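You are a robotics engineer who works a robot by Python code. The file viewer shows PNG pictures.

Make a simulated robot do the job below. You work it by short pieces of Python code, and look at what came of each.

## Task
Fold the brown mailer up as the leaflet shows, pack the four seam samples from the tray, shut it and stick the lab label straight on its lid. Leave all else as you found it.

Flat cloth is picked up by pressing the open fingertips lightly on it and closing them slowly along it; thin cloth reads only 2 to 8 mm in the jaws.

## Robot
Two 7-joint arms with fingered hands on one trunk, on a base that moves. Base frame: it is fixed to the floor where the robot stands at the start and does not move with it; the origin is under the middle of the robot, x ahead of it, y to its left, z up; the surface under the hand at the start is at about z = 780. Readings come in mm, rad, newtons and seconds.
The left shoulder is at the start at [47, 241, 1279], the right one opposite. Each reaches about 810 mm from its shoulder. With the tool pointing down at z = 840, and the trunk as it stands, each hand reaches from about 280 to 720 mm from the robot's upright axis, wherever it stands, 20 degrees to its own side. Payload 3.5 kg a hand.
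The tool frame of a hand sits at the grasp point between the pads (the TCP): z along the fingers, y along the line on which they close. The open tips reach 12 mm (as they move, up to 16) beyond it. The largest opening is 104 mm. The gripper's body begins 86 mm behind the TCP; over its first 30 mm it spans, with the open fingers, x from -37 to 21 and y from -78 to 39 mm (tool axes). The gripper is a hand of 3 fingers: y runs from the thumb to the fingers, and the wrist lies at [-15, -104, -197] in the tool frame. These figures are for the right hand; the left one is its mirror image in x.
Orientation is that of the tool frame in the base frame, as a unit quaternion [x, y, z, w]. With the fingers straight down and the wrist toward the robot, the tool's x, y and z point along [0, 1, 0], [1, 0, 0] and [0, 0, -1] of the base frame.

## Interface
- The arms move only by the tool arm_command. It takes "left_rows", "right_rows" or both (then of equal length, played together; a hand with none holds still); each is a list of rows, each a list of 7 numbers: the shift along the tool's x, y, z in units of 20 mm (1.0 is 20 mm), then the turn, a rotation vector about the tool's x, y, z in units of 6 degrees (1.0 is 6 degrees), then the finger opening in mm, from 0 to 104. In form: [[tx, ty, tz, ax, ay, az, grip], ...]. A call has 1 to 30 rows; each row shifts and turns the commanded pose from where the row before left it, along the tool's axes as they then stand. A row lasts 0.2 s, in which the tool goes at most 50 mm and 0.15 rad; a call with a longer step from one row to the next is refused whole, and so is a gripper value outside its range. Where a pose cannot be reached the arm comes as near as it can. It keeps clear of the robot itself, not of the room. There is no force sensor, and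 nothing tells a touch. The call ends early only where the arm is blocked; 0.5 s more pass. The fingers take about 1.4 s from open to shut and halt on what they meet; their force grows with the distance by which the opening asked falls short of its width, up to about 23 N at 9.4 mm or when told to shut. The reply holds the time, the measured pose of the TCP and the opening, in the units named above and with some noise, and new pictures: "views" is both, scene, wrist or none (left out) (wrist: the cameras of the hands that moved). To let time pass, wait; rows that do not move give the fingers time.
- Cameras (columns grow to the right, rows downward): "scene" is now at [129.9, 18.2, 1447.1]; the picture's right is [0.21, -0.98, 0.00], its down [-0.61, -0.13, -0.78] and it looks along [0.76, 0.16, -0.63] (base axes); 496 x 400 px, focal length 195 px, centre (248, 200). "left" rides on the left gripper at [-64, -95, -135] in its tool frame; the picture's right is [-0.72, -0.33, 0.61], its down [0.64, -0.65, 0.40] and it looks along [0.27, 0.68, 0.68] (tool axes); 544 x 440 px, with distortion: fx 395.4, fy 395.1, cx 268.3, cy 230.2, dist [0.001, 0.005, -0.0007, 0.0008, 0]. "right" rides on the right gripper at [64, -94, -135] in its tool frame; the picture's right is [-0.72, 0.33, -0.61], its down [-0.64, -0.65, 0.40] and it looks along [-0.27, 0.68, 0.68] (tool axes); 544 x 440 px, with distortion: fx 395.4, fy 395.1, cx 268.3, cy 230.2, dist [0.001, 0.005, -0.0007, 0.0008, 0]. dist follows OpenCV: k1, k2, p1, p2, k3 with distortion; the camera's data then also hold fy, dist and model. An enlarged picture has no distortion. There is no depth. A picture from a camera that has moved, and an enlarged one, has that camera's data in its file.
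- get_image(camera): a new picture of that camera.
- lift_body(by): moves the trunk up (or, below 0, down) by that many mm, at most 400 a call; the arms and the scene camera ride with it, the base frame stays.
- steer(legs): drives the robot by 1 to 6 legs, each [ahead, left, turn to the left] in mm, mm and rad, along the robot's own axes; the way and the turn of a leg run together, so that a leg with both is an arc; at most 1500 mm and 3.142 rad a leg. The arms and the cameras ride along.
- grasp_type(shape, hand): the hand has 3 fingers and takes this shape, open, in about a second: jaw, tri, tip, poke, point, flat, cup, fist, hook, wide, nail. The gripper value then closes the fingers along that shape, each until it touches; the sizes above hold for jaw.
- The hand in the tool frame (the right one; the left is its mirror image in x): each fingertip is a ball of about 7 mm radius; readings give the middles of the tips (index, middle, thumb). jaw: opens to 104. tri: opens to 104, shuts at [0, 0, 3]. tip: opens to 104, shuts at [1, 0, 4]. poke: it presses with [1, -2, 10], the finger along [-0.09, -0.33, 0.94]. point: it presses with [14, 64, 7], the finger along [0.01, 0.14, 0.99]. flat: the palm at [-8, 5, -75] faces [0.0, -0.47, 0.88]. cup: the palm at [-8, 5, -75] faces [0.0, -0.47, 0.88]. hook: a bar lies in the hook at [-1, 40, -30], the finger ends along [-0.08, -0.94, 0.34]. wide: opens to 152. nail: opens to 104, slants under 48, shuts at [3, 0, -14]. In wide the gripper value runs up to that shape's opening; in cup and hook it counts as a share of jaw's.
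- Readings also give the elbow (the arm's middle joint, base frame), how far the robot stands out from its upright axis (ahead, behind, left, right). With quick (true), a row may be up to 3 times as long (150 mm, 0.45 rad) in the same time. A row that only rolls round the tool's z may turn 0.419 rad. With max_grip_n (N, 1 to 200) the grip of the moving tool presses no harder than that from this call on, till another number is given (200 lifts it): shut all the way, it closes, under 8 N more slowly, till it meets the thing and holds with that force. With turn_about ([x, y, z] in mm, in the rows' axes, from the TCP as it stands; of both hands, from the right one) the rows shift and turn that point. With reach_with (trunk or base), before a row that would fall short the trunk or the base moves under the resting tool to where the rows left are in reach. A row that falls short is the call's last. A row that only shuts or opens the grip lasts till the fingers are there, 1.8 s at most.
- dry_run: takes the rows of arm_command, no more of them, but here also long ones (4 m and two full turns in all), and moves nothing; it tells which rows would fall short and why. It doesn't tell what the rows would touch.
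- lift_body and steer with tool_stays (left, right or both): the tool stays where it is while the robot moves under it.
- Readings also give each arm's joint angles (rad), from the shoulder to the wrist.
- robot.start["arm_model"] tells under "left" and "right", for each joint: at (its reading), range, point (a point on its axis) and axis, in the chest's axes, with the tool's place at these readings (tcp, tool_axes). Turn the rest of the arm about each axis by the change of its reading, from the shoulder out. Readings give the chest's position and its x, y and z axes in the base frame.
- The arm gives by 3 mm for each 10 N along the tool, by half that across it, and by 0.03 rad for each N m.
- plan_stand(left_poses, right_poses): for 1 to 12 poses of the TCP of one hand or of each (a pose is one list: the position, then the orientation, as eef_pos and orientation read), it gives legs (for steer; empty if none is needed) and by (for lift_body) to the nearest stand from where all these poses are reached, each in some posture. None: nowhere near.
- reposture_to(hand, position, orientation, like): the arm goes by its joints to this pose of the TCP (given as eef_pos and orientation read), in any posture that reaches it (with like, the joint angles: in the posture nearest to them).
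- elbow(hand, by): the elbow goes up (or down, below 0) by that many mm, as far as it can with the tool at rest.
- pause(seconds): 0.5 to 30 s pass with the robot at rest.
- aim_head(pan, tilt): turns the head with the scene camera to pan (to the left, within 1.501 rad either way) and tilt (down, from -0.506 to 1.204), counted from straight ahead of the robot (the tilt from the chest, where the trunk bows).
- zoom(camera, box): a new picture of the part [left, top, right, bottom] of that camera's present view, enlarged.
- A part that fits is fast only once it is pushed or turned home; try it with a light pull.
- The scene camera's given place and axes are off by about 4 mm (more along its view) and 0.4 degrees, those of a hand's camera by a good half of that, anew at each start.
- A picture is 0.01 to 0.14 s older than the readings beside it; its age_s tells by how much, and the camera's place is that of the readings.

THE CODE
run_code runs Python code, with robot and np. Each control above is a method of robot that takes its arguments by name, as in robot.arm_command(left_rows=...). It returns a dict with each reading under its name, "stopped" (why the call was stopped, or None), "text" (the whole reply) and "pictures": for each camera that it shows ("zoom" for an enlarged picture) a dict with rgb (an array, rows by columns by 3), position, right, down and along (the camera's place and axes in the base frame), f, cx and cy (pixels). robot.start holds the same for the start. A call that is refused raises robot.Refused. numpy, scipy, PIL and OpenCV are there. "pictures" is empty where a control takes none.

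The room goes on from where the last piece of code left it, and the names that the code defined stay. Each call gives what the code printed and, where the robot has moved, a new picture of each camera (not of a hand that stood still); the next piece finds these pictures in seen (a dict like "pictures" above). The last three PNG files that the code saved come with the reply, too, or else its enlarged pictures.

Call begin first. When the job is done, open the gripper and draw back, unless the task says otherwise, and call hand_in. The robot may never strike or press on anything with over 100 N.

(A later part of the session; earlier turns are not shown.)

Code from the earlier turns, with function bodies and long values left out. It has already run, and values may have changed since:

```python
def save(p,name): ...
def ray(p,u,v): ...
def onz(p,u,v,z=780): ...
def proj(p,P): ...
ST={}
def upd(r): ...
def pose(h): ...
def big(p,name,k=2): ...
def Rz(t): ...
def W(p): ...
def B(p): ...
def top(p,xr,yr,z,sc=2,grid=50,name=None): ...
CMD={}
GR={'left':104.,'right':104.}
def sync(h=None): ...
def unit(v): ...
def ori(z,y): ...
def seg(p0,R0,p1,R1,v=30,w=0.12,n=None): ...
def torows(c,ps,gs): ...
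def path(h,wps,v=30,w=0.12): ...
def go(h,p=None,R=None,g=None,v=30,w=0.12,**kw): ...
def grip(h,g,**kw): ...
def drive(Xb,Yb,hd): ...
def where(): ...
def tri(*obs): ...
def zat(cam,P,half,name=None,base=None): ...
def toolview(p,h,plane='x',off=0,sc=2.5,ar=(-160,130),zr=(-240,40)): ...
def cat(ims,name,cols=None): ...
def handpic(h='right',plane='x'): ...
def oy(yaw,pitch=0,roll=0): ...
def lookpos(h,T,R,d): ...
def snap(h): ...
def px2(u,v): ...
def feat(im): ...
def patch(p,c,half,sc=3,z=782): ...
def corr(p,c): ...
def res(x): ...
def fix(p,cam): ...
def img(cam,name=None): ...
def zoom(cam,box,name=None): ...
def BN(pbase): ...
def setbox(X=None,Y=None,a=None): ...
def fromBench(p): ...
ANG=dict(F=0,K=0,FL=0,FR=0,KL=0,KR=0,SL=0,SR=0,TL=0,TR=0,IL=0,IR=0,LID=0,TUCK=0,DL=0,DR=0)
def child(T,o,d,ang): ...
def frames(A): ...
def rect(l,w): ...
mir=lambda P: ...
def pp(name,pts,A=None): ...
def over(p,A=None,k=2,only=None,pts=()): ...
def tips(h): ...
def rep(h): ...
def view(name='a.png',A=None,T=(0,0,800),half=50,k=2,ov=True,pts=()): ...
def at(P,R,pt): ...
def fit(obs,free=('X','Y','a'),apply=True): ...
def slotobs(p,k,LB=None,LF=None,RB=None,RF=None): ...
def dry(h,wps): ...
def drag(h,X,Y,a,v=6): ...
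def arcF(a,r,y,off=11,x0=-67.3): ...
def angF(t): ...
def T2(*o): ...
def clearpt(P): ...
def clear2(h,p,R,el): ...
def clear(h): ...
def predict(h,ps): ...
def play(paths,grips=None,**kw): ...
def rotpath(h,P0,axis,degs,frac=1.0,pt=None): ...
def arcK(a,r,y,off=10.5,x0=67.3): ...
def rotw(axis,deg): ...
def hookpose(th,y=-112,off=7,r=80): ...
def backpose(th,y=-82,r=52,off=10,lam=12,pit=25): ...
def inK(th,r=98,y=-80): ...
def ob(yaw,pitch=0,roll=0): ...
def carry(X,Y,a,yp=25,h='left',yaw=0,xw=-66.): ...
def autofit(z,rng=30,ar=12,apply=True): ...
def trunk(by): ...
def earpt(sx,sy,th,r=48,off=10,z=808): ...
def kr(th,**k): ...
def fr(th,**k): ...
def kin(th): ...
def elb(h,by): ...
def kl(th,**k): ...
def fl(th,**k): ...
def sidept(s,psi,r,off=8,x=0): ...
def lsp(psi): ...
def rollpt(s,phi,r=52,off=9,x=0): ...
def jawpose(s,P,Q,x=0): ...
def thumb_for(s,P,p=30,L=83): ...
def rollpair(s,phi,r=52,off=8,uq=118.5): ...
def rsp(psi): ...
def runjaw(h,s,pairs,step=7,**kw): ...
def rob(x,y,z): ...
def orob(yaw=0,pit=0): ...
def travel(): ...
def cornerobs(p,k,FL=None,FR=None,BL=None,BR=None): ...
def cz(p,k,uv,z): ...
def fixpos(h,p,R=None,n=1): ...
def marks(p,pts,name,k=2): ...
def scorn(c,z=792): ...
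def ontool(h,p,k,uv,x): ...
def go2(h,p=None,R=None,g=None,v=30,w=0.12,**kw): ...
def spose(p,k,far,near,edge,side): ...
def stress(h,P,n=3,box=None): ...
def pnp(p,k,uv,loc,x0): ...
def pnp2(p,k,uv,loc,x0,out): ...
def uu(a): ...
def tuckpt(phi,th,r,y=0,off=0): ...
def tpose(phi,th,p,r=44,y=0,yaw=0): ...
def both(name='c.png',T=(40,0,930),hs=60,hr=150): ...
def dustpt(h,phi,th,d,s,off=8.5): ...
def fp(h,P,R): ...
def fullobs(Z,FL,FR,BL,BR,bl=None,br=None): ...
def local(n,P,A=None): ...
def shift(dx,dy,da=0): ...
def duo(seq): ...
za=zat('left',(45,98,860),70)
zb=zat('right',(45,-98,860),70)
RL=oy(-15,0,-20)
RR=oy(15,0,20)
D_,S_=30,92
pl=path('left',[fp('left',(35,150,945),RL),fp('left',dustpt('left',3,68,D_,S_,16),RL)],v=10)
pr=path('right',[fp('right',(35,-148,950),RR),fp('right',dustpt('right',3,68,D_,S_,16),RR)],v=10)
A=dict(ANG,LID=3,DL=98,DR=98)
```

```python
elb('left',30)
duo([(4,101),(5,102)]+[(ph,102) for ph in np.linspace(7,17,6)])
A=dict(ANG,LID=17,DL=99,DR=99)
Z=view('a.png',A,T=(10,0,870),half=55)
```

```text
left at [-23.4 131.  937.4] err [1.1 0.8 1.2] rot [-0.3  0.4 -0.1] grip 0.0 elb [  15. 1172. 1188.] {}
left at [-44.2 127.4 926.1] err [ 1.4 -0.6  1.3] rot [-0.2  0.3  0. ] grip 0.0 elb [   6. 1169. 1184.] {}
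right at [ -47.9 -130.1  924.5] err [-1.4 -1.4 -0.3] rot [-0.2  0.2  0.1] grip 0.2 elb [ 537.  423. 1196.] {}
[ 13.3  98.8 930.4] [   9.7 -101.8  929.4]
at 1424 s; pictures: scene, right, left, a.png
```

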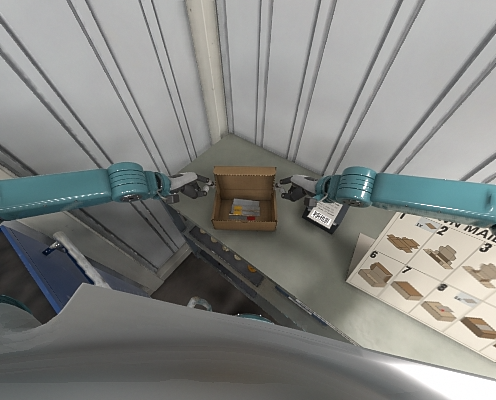

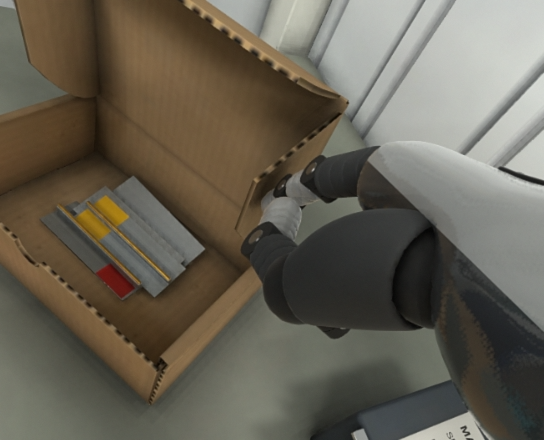

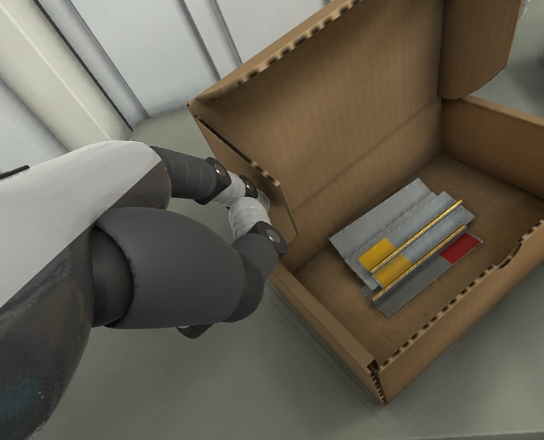

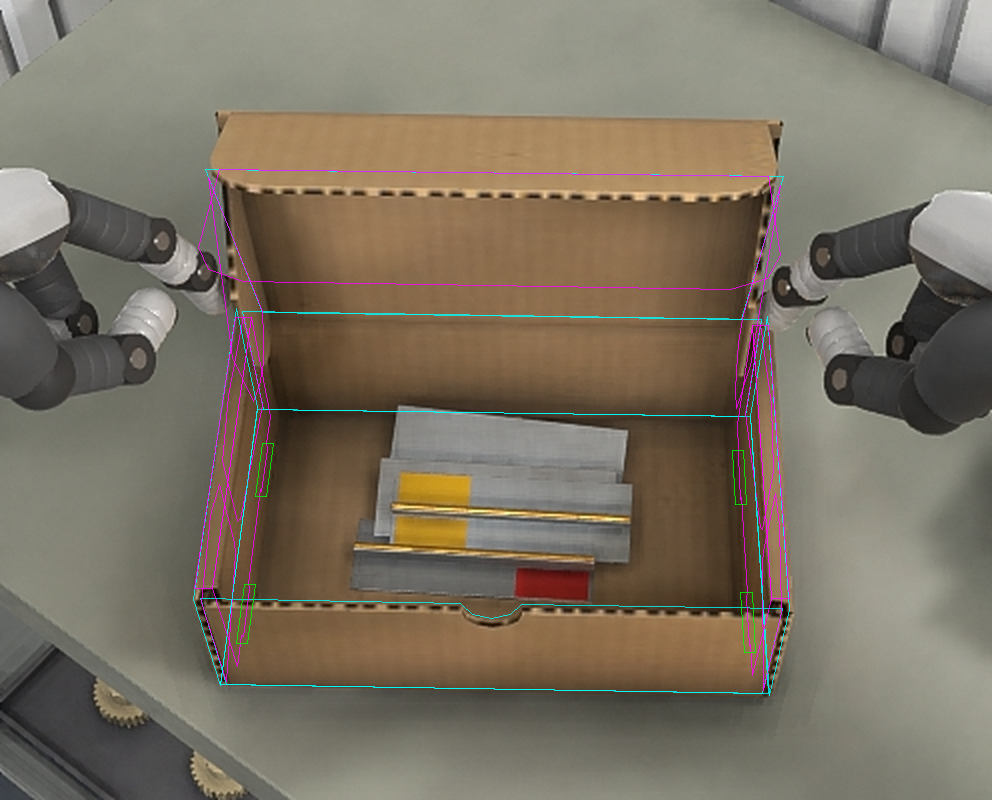

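```python
pl=path('left',[fp('left',(18,130,935),RL),fp('left',(25,190,985),RL)],v=12); pr=path('right',[fp('right',(16,-125,935),RR),fp('right',dustpt('right',3,68,36,88,16),RR)],v=8)
play({'left':pl,'right':pr})
upd(robot.grasp_type(shape='jaw',hand='left')); GR['left']=104; sync('left'); grip('left',37)
JT=np.array(ST['left_fingertips'],float); print(JT)
RJ=oy(-34.5,14,-20)
def lidpt(phi,s,y,off=8.5):
    A=dict(ANG); A['LID']=phi+90-A['K']; return pp('LID',[(s,y,-off)],A)[0]
def jp(P): return (at(P,RJ,JT[0]),RJ)
for ph in (4,20,36):
    p,_=jp(lidpt(ph,92,72)); T=B(W(p)+RJ.apply(JT)); A=dict(ANG,LID=ph,DL=97); print(T.round(1).tolist(),local('DL',T[2],A))
wps=[jp(lidpt(4,92,100,16)+(0,30,75)),jp(lidpt(4,92,92,14)),jp(lidpt(4,92,72))]+[jp(lidpt(ph,92,72)) for ph in (20,36)]
dry('left',wps); print(predict('left',path('left',wps)))
```

```text
left at [-30.1 219.3 981.9] err [1.1 0.1 1.4] rot [-0.2  0.3  0.2] grip 0.0 elb [ -52. 1172. 1246.] {}
right at [ -22.2 -154.5  931.9] err [-0.4  1.  -0.5] rot [-0.1  0.2  0.2] grip 0.2 elb [ 544.  423. 1218.] {}
left at [-30.6 219.4 981.8] err [0. 0. 0.] rot [0. 0. 0.] grip 37.6 elb [ -51. 1170. 1247.] {}
[[ -5.8  23.8   3.8]
 [ 11.2  25.4   3.5]
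 [  0.1 -24.8   1.6]]
[[69.4, 72.0, 942.9], [79.8, 84.5, 937.7], [31.3, 100.9, 931.8]] [ 29.6 -83.6  -6.5]
[[43.8, 72.0, 939.9], [54.2, 84.5, 934.7], [5.8, 100.9, 928.8]] [ 30.4 -94.6  -6.6]
[[20.1, 72.0, 929.9], [30.5, 84.5, 924.7], [-17.9, 100.9, 918.9]] [  28.2 -105.4   -6.4]
every row is in reach
{'cab': np.float64(155.01839279067335), 'leaf': np.float64(483.2955555624578), 'wall': np.float64(114.37138741451781), 'disp': np.float64(338.57519573682913), 'bench': np.float64(209.73975900541768)}
at 1429 s; pictures: scene, right, left
```

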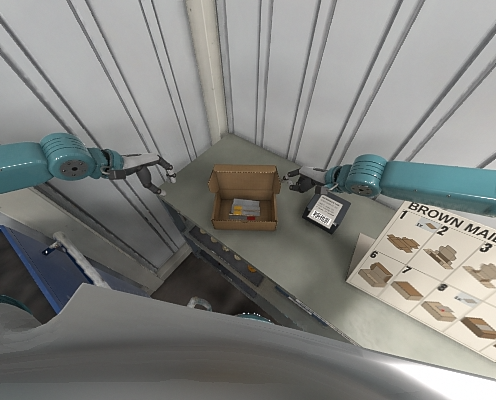

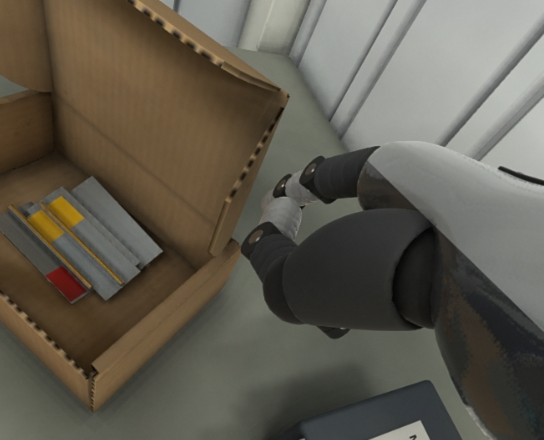

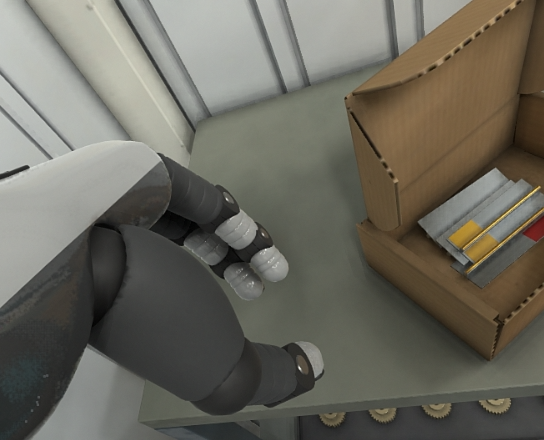

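```python
play({'left':path('left',[jp(lidpt(4,108,100,18)+(0,45,60)),jp(lidpt(4,108,96,15))],v=14)}); sync('left')
D_,S_=36,88
pl=path('left',[jp(lidpt(4,108,74.5,9))],v=3)
pr=path('right',[fp('right',dustpt('right',4,th,D_,S_)+(0,1.5,0),RR) for th in np.linspace(68,98,8)],v=100)
play({'left':pl,'right':pr}); print(tips('left'),tips('right')[0])
A=dict(ANG,LID=4,DL=98,DR=98)
Z=view('a.png',A,T=(10,0,870),half=55)
```

```text
left at [ 56.8 112.7 954.3] err [-0.9 -0.8 -1.1] rot [ 0.2 -0.4 -0.2] grip 38.0 elb [  54. 1167. 1175.] {}
left at [ 52.   92.4 955.6] err [0.4 0.4 0.7] rot [-0.1  0.  -0. ] grip 36.3 elb [  60. 1167. 1169.] {}
right at [ -34.7 -129.5  929.9] err [-2.  -0.5 -1.3] rot [-0.1  0.2  0.3] grip 95.9 elb [ 544.  433. 1209.] {}
[[ 70.5  74.1 960.2]
 [ 80.2  87.8 955.6]
 [ 29.6 104.6 946.5]] [  21.8 -102.1  934.3]
at 1435 s; pictures: scene, right, left, a.png
```

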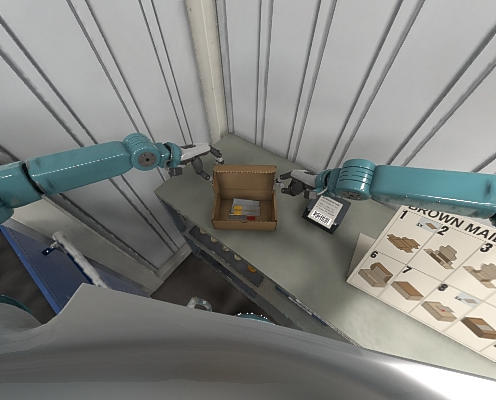

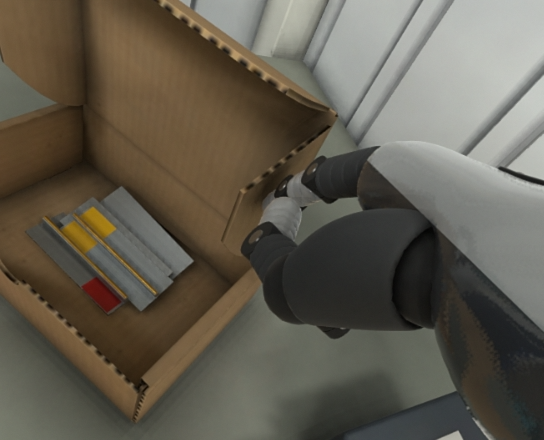

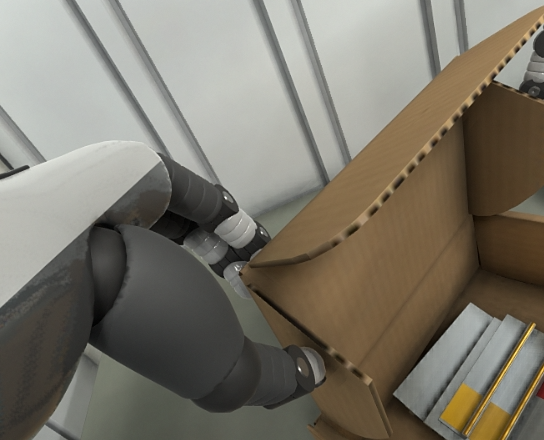

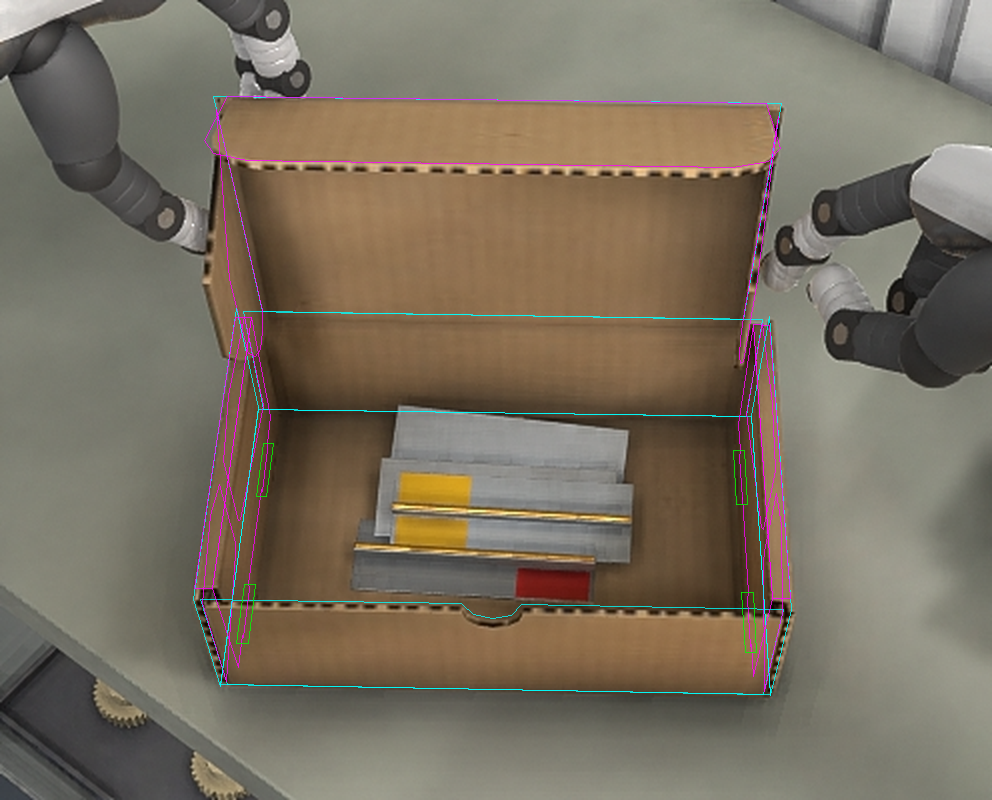

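```python
def duo2(seq,y=70):
    pl=path('left',[jp(lidpt(ph,s,y,7)) for ph,s in seq],v=100)
    pr=path('right',[fp('right',dustpt('right',ph,98,D_,S_)+(2,1.5,1),RR) for ph,s in seq],v=100)
    play({'left':pl,'right':pr}); print(tips('left').round(1).tolist(),tips('right')[0])
duo2([(4,108),(4,108)])
duo2([(ph,108-(ph-4)*0.9) for ph in np.linspace(5.5,16,8)])
A=dict(ANG,LID=16,DL=98,DR=98)
Z=view('a.png',A,T=(10,0,870),half=55)
```

```text
left at [ 51.3  89.3 953.8] err [ 1.6  1.8 -1. ] rot [-0.1  0.  -0. ] grip 39.1 elb [  62. 1163. 1166.] {}
right at [ -32.1 -129.5  930.6] err [-1.4 -0.4 -1.6] rot [-0.1  0.2  0.2] grip 95.9 elb [ 541.  432. 1209.] {}
[[69.8, 71.0, 958.4], [79.5, 84.6, 953.8], [27.9, 100.6, 945.3]] [  23.7 -101.1  935.8]
left at [ 30.6  88.9 943.5] err [0.4 1.4 1.6] rot [-0.2  0.1 -0.2] grip 37.0 elb [  49. 1164. 1165.] {}
right at [ -48.  -131.4  921.3] err [-0.5 -2.3 -0.1] rot [-0.2  0.2  0.1] grip 0.0 elb [ 540.  428. 1197.] {}
[[49.9, 70.3, 948.5], [57.7, 83.6, 942.8], [8.4, 101.0, 934.0]] [   9.5 -102.9  925.9]
at 1437 s; pictures: scene, right, left, a.png
```

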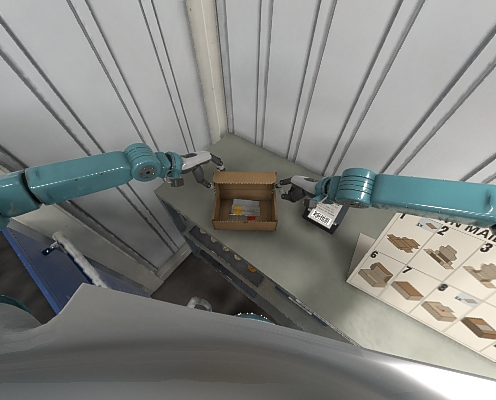

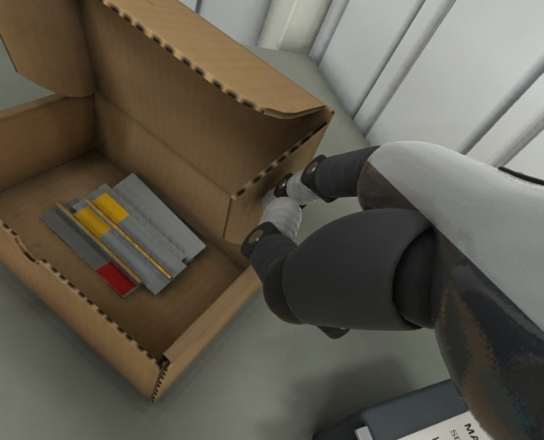

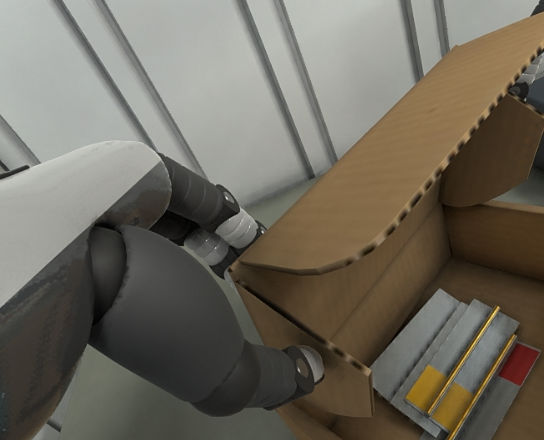

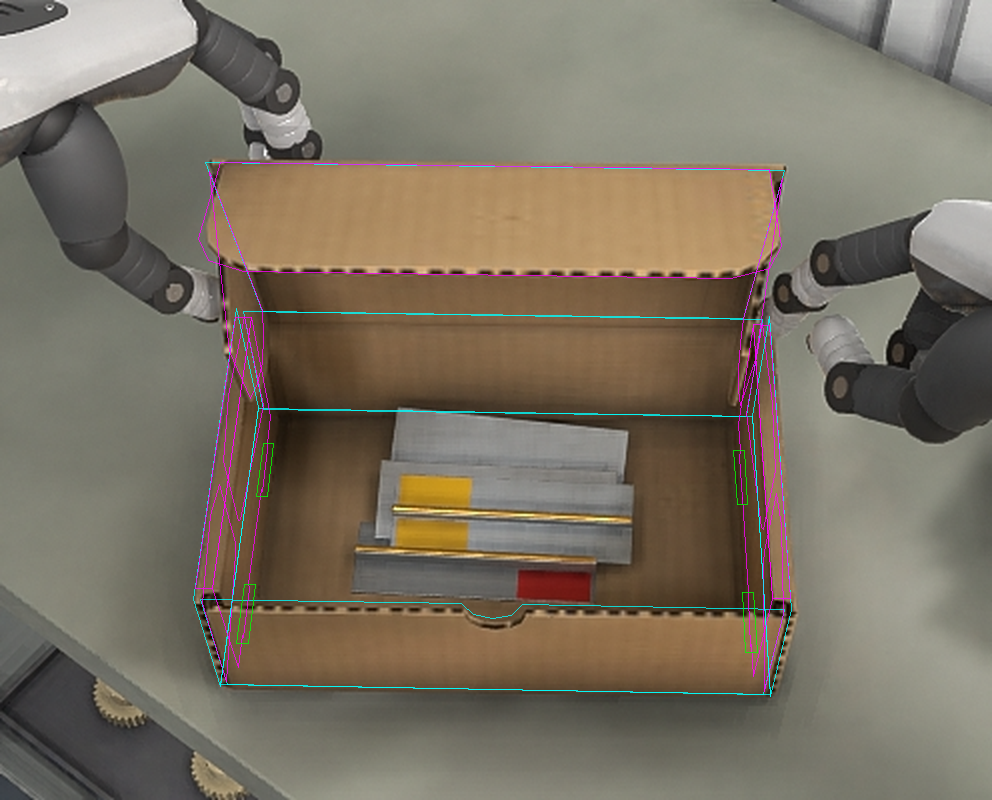

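```python
duo2([(ph,97-(ph-16)*0.55) for ph in np.linspace(17.5,34,11)])
A=dict(ANG,LID=34,DL=98,DR=98)
Z=view('a.png',A,T=(10,0,870),half=55)
cat([over(img('left'),A,k=1),over(img('right'),A,k=1)],'c.png')
```

```text
left at [  8.1  88.8 924.3] err [0.8 1.3 1.6] rot [-0.2 -0.  -0.2] grip 37.5 elb [  36. 1160. 1152.] {}
right at [ -70.1 -128.9  899.3] err [-2.6  0.1 -0. ] rot [-0.2  0.2  0.1] grip 95.8 elb [ 531.  413. 1178.] {}
[[27.5, 70.3, 929.3], [35.3, 83.5, 923.6], [-14.0, 100.9, 914.8]] [ -12.6 -100.4  903.9]
at 1440 s; pictures: scene, right, left, a.png, c.png
```

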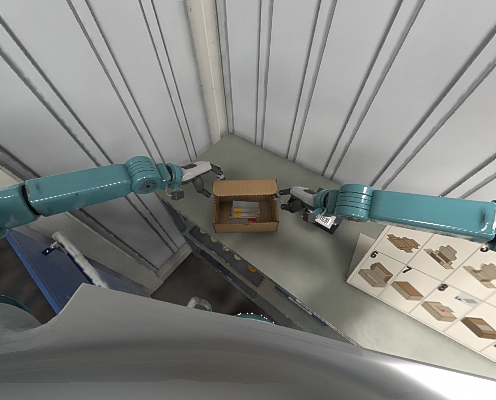

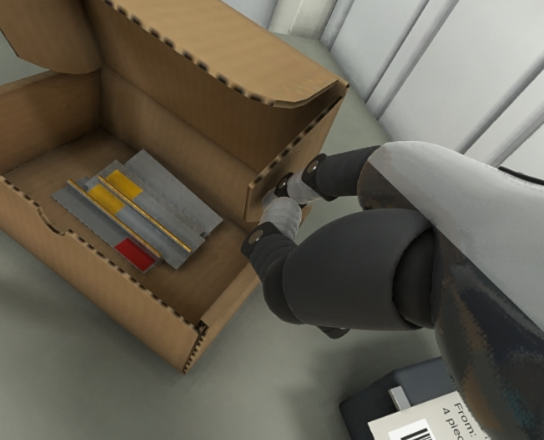

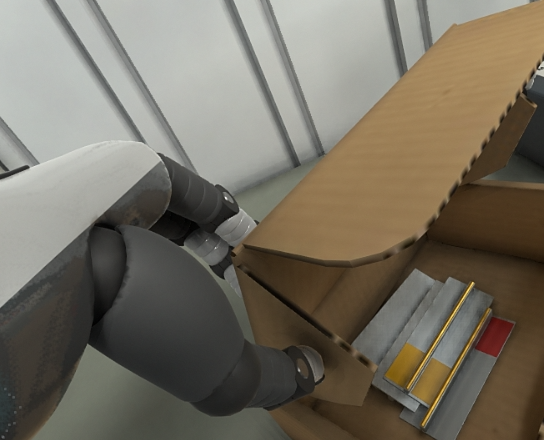

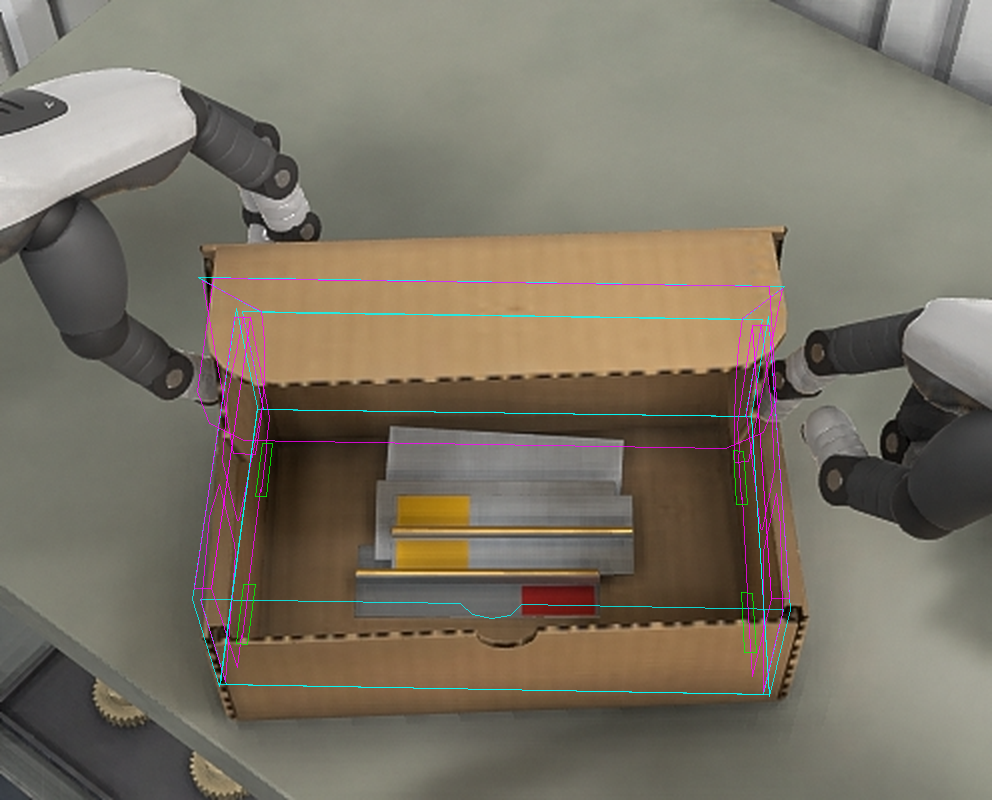

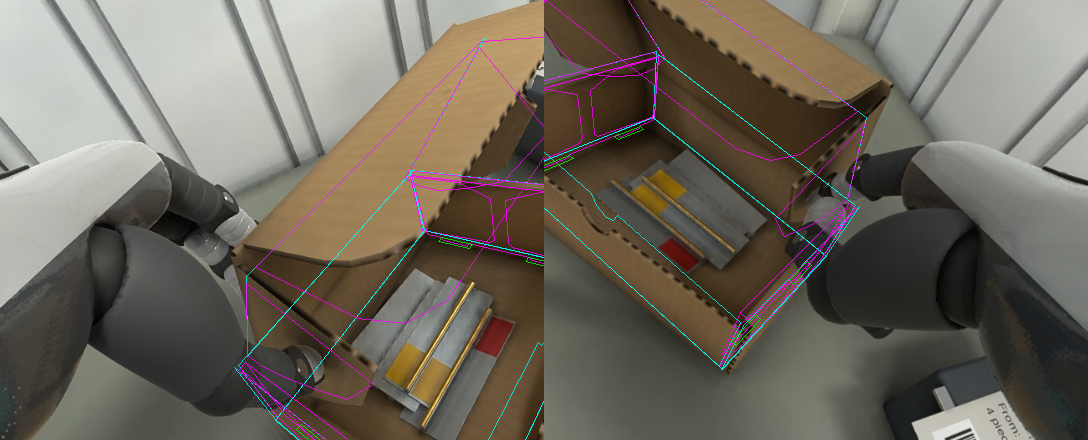

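```python
ANG.update(LID=23,DL=97,DR=97)
fit(fullobs(Z,(208,634),(807,613),None,None,(233,719),(786,698)),free=('X','Y','a'))
fit([(Z,2,200,246,'LID',(129.5,98)),(Z,2,788,227,'LID',(129.5,-98)),(Z,2,505,379,'TUCK',(63,0))],free=('LID','TUCK'))
print(BN(W((-68,110,780))),tips('left'),tips('right')[0])
za=zat('left',(45,100,855),60); zb=zat('right',(45,100,855),60); zc=zat('left',(45,-100,855),40); zd=zat('right',(45,-100,860),60); cat([za,zb,zc,zd],'c.png',2)
Z=view('a.png',T=(10,0,870),half=55)
```

```text
{'X': np.float64(491.2), 'Y': np.float64(947.0), 'a': np.float64(39.5)} res [-5. -2.  5. -3. -1.  2.  1.  2.]
{'LID': np.float64(24.8), 'TUCK': np.float64(61.1)} res [ 2. -0.  2.  0. -2.  0.]
[368.7 988.6 780. ] [[ 38.6  70.5 929.3]
 [ 47.2  83.3 923.6]
 [ -0.9 103.6 914.8]] [-11.7 -97.4 903.9]
at 1440 s; pictures: c.png, a.png
```

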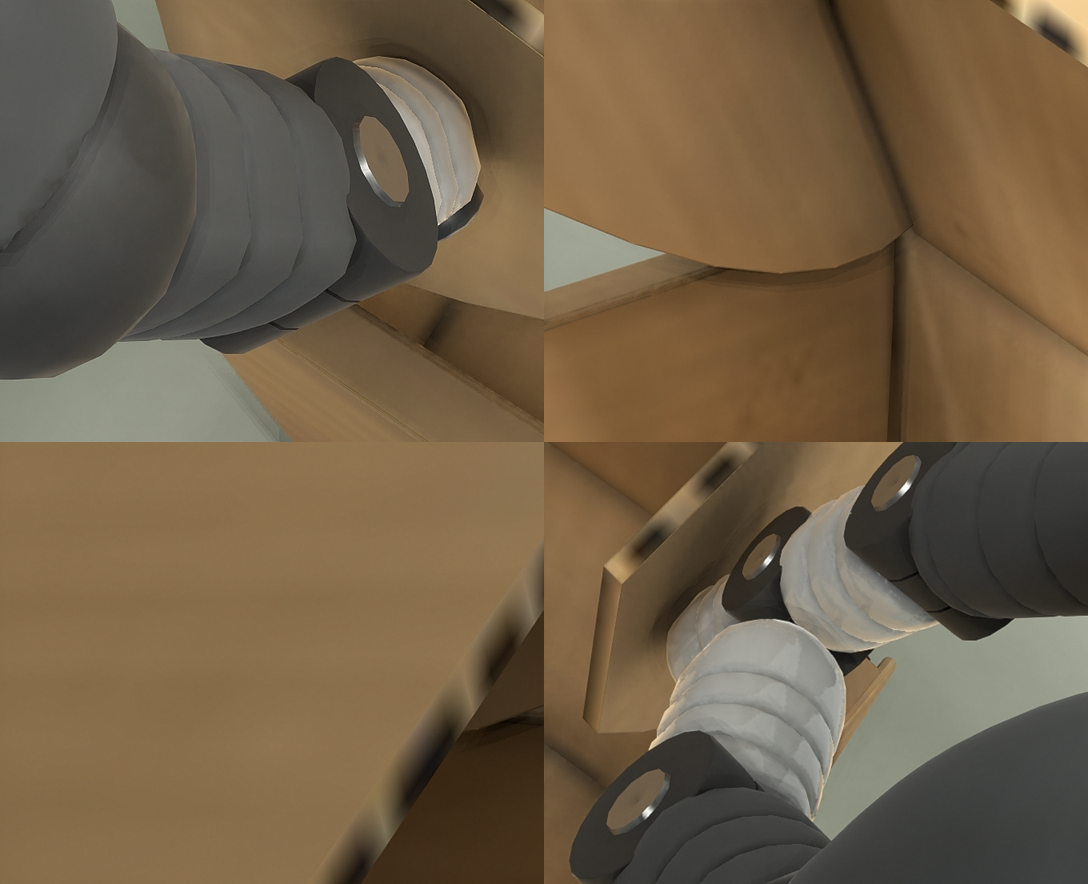

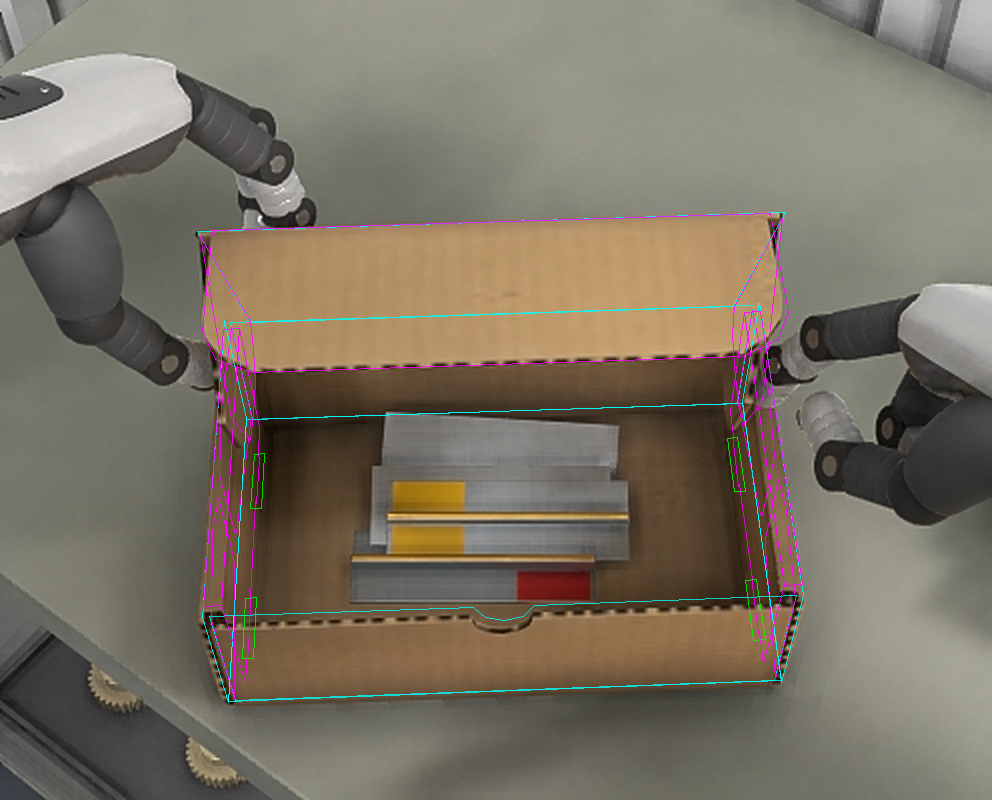

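```python
sync('right'); P=tips('right')[0]; RR=CMD['right'][1]
play({'right':path('right',[fp('right',P+(0,-16,0),RR)],v=3)})
play({'right':path('right',[fp('right',P+(5,-50,25),RR)],v=12)})
A=dict(ANG,DR=89)
Z=view('a.png',A,T=(10,0,870),half=55)
zd=zat('right',(35,-100,865),70); big(zd,'z.png',2)
```

```text
right at [ -70.  -138.6  898.6] err [ 0.5  0.2 -0.5] rot [ 0.  -0.  -0.2] grip 95.8 elb [ 534.  403. 1184.] {}
right at [ -63.9 -172.   924.8] err [1.6 0.8 0.7] rot [ 0.  -0.  -0.2] grip 95.8 elb [ 536.  382. 1215.] {}
at 1443 s; pictures: scene, right, a.png, z.png
```

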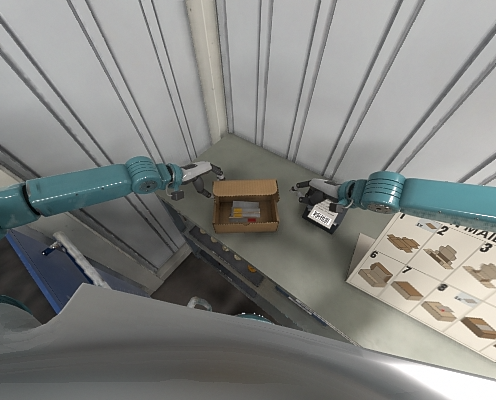

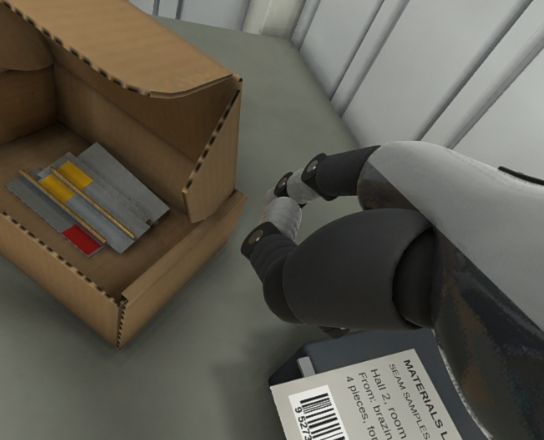

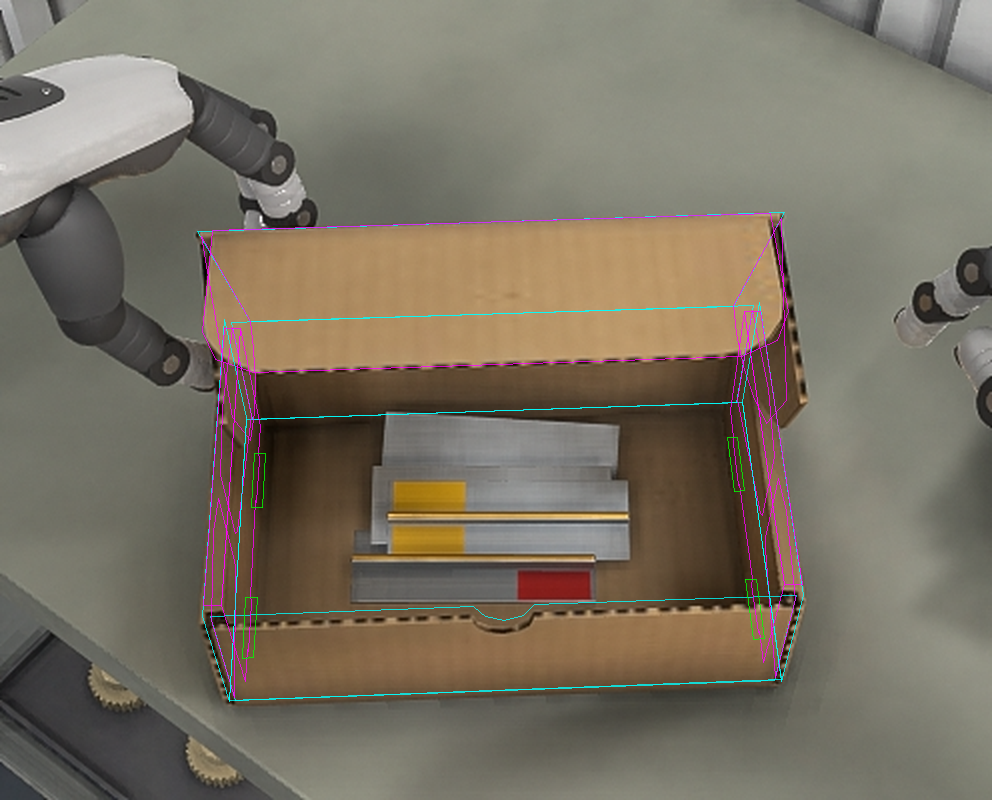

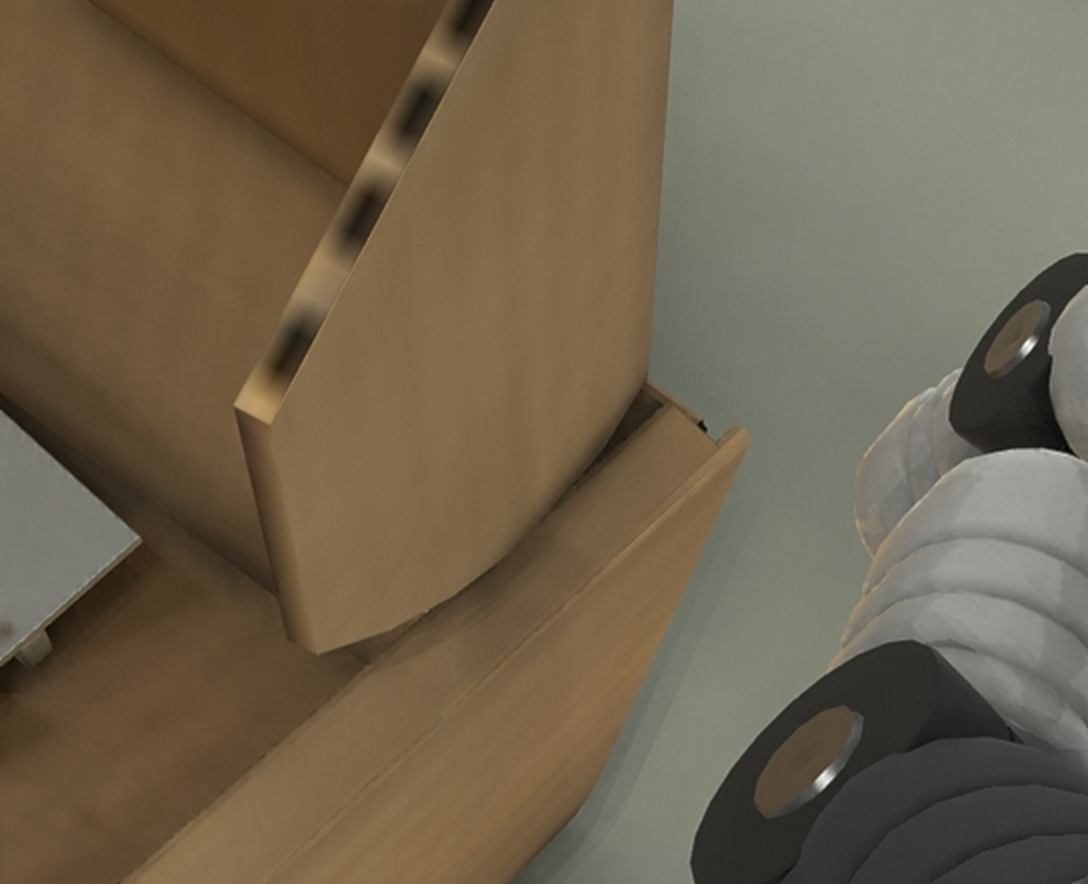

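```python
HG=np.array([67.3,0,850.5]); RT=oy(30,0)
def toppt(ph,y=-10,h=8.0): return tuckpt(ph,61,6,y)+np.array([0,0,h])
play({'right':path('right',[fp('right',(0,-150,1000),RT),fp('right',toppt(25)+(0,0,22),RT),fp('right',toppt(25)+(0,0,4),RT)],v=14)}); sync()
PL0=tips('left')[0]; RJ=CMD['left'][1]; print(local('LID',PL0))
phs=np.linspace(25,38,9)
pr=path('right',[fp('right',toppt(ph),RT) for ph in phs],v=100)
pl=path('left',[jp(lidpt(ph,84-(ph-25)*0.3,70.5,8.5+min(2.5,(ph-25)))) for ph in phs],v=100)
play({'left':pl,'right':pr}); print(tips('right')[0],toppt(38),tips('left')[2])
A=dict(ANG,LID=38,DR=86)
Z=view('a.png',A,T=(10,0,870),half=55)
```

```text
right at [-41.2 -52.6 978.4] err [-0.5  1.  -2.2] rot [ 0.3 -0.   0.1] grip 95.8 elb [ 541.  521. 1267.] {}
[83.  70.  -6.7]
left at [  8.9  87.5 913.7] err [-1.7 -1.5 -2.7] rot [0. 0. 0.] grip 37.2 elb [  34. 1156. 1144.] {}
right at [-62.9 -52.9 963.7] err [2.7 0.7 3.8] rot [-0.9 -0.2 -0.3] grip 95.8 elb [ 543.  511. 1256.] {}
[-19.  -10.5 964.5] [-18.4 -10.  959.6] [-12.8 100.8 904.6]
at 1449 s; pictures: scene, right, left, a.png
```

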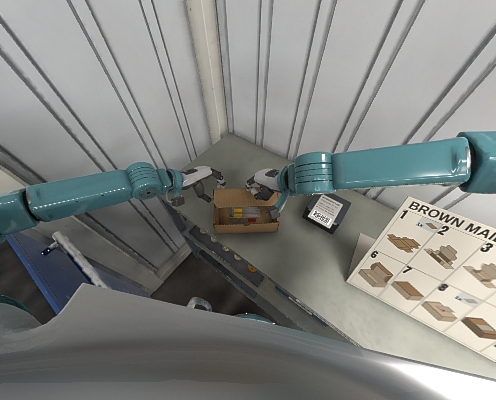

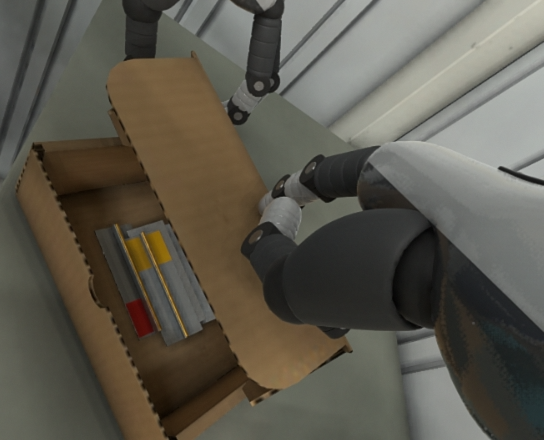

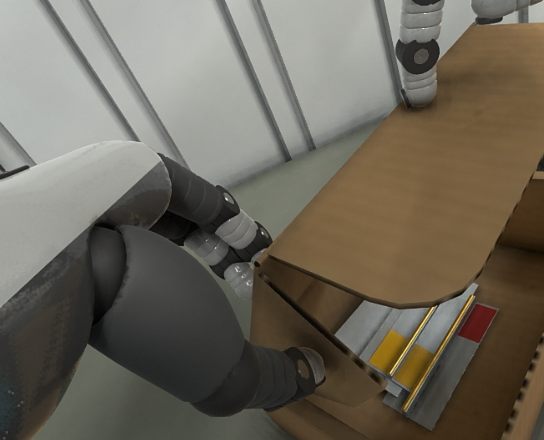

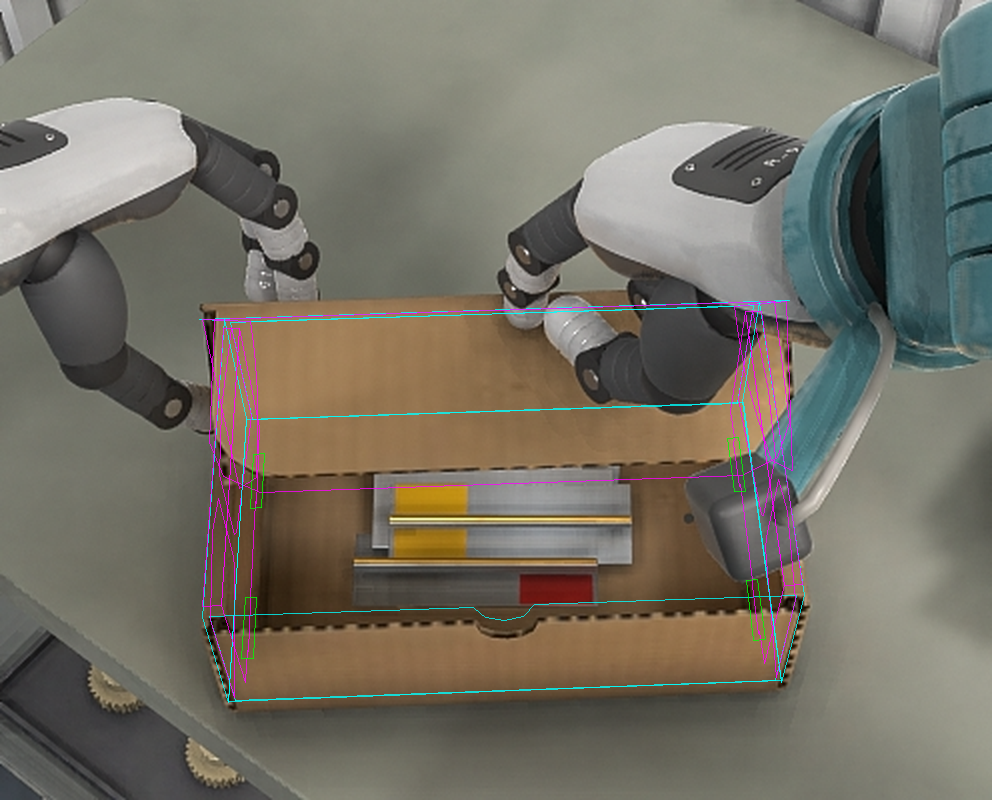

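```python
shift(-2,-1.2,-0.3)
A=dict(ANG,LID=35,DR=86,DL=97)
zd=zat('right',(0,-100,870),100); over(zd,A,k=2).save('z.png')
ze=zat('left',(0,0,880),200); over(ze,A,k=2).save('h.png')
```

```text
{'X': 490.4113660003966, 'Y': 944.8512534221969, 'a': 39.22234462613438}
at 1449 s; pictures: z.png, h.png
```

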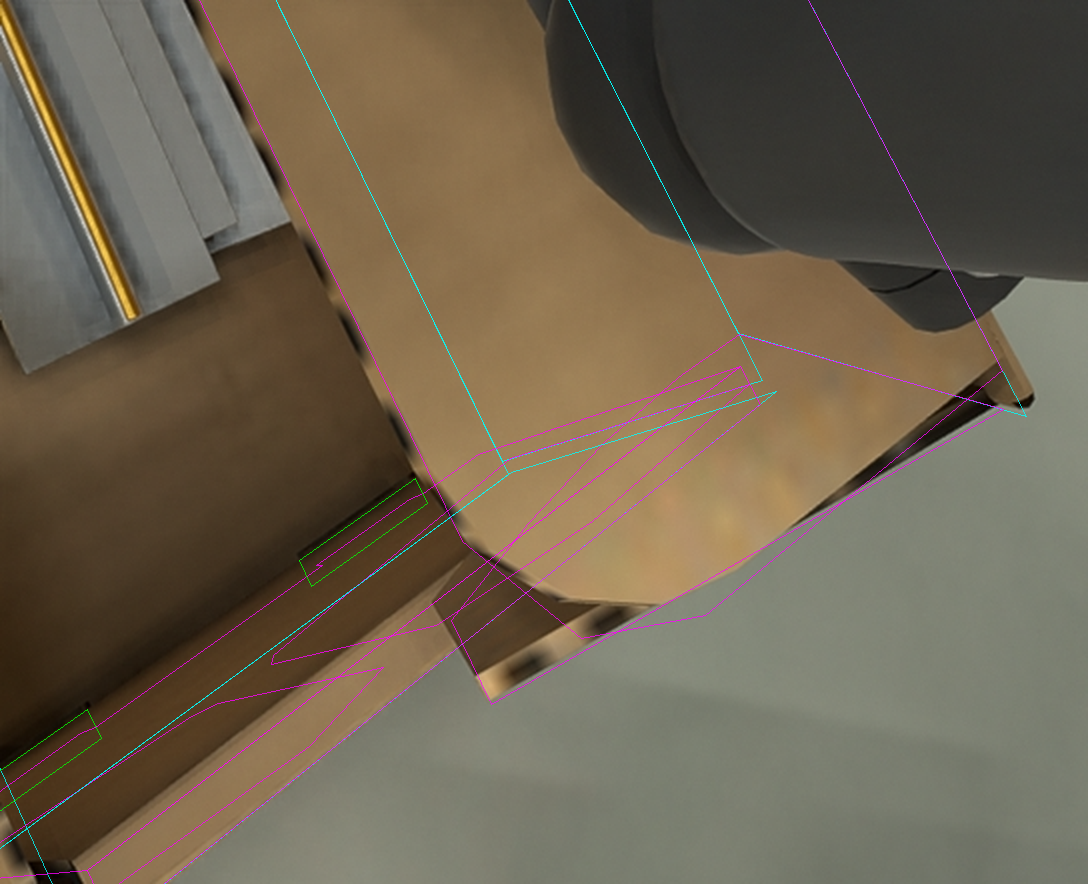

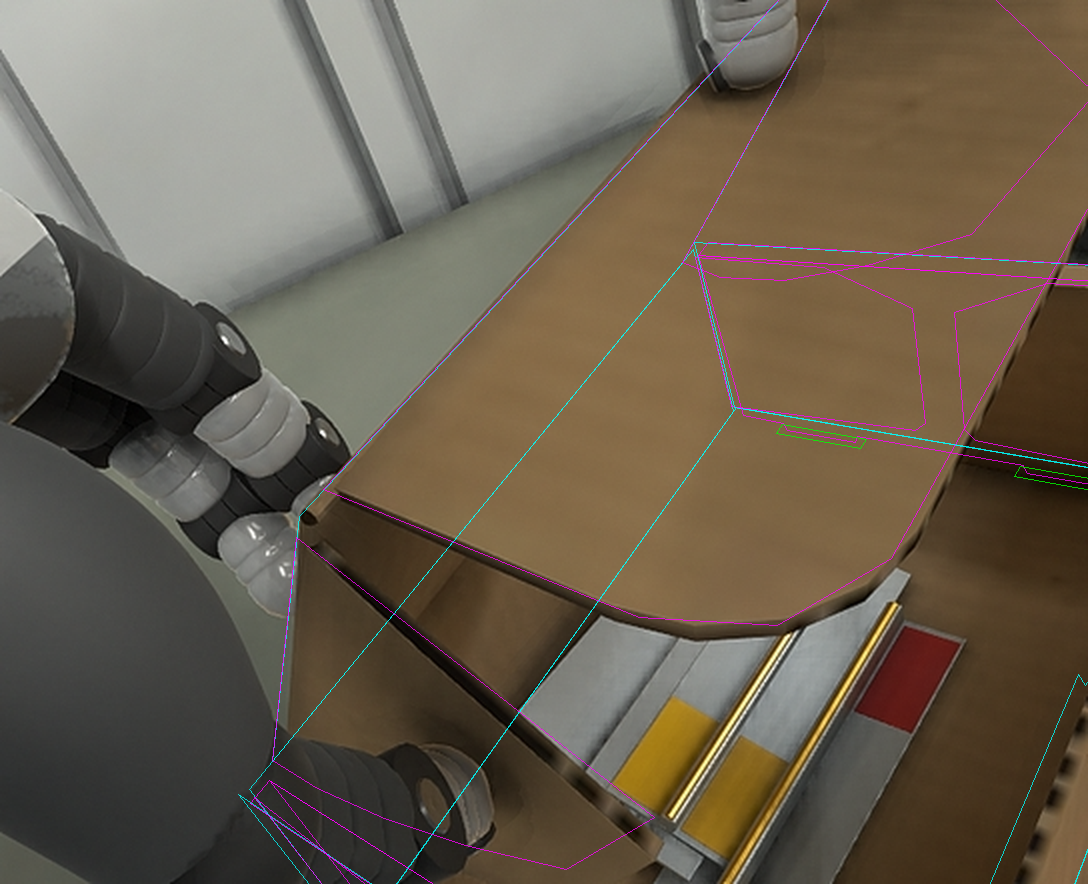

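```python
phs=np.linspace(39,53,9)
pr=path('right',[fp('right',toppt(ph)+((ph-36)*0.25,0,0),RT) for ph in phs],v=100)
pl=path('left',[jp(lidpt(min(ph-2,46),80,70.5+max(0,ph-48)*1.5,11)) for ph in phs],v=100)
play({'left':pl,'right':pr}); print(tips('right')[0],toppt(53),tips('left')[2])
A=dict(ANG,LID=50,DR=88,DL=90)
Z=view('a.png',A,T=(10,0,870),half=55)
```

```text
left at [  1.4  95.7 909.3] err [ 0.2 -0.6 -0.7] rot [0. 0. 0.] grip 37.5 elb [  23. 1154. 1143.] {}
right at [-83.3 -55.9 937. ] err [ 1.1 -2.1  2.7] rot [-0.7 -0.3 -0.2] grip 95.8 elb [ 542.  506. 1231.] {}
[-35.9 -13.3 938.1] [-41.6 -10.  934. ] [-19.3 108.1 900.7]
at 1452 s; pictures: scene, right, left, a.png
```

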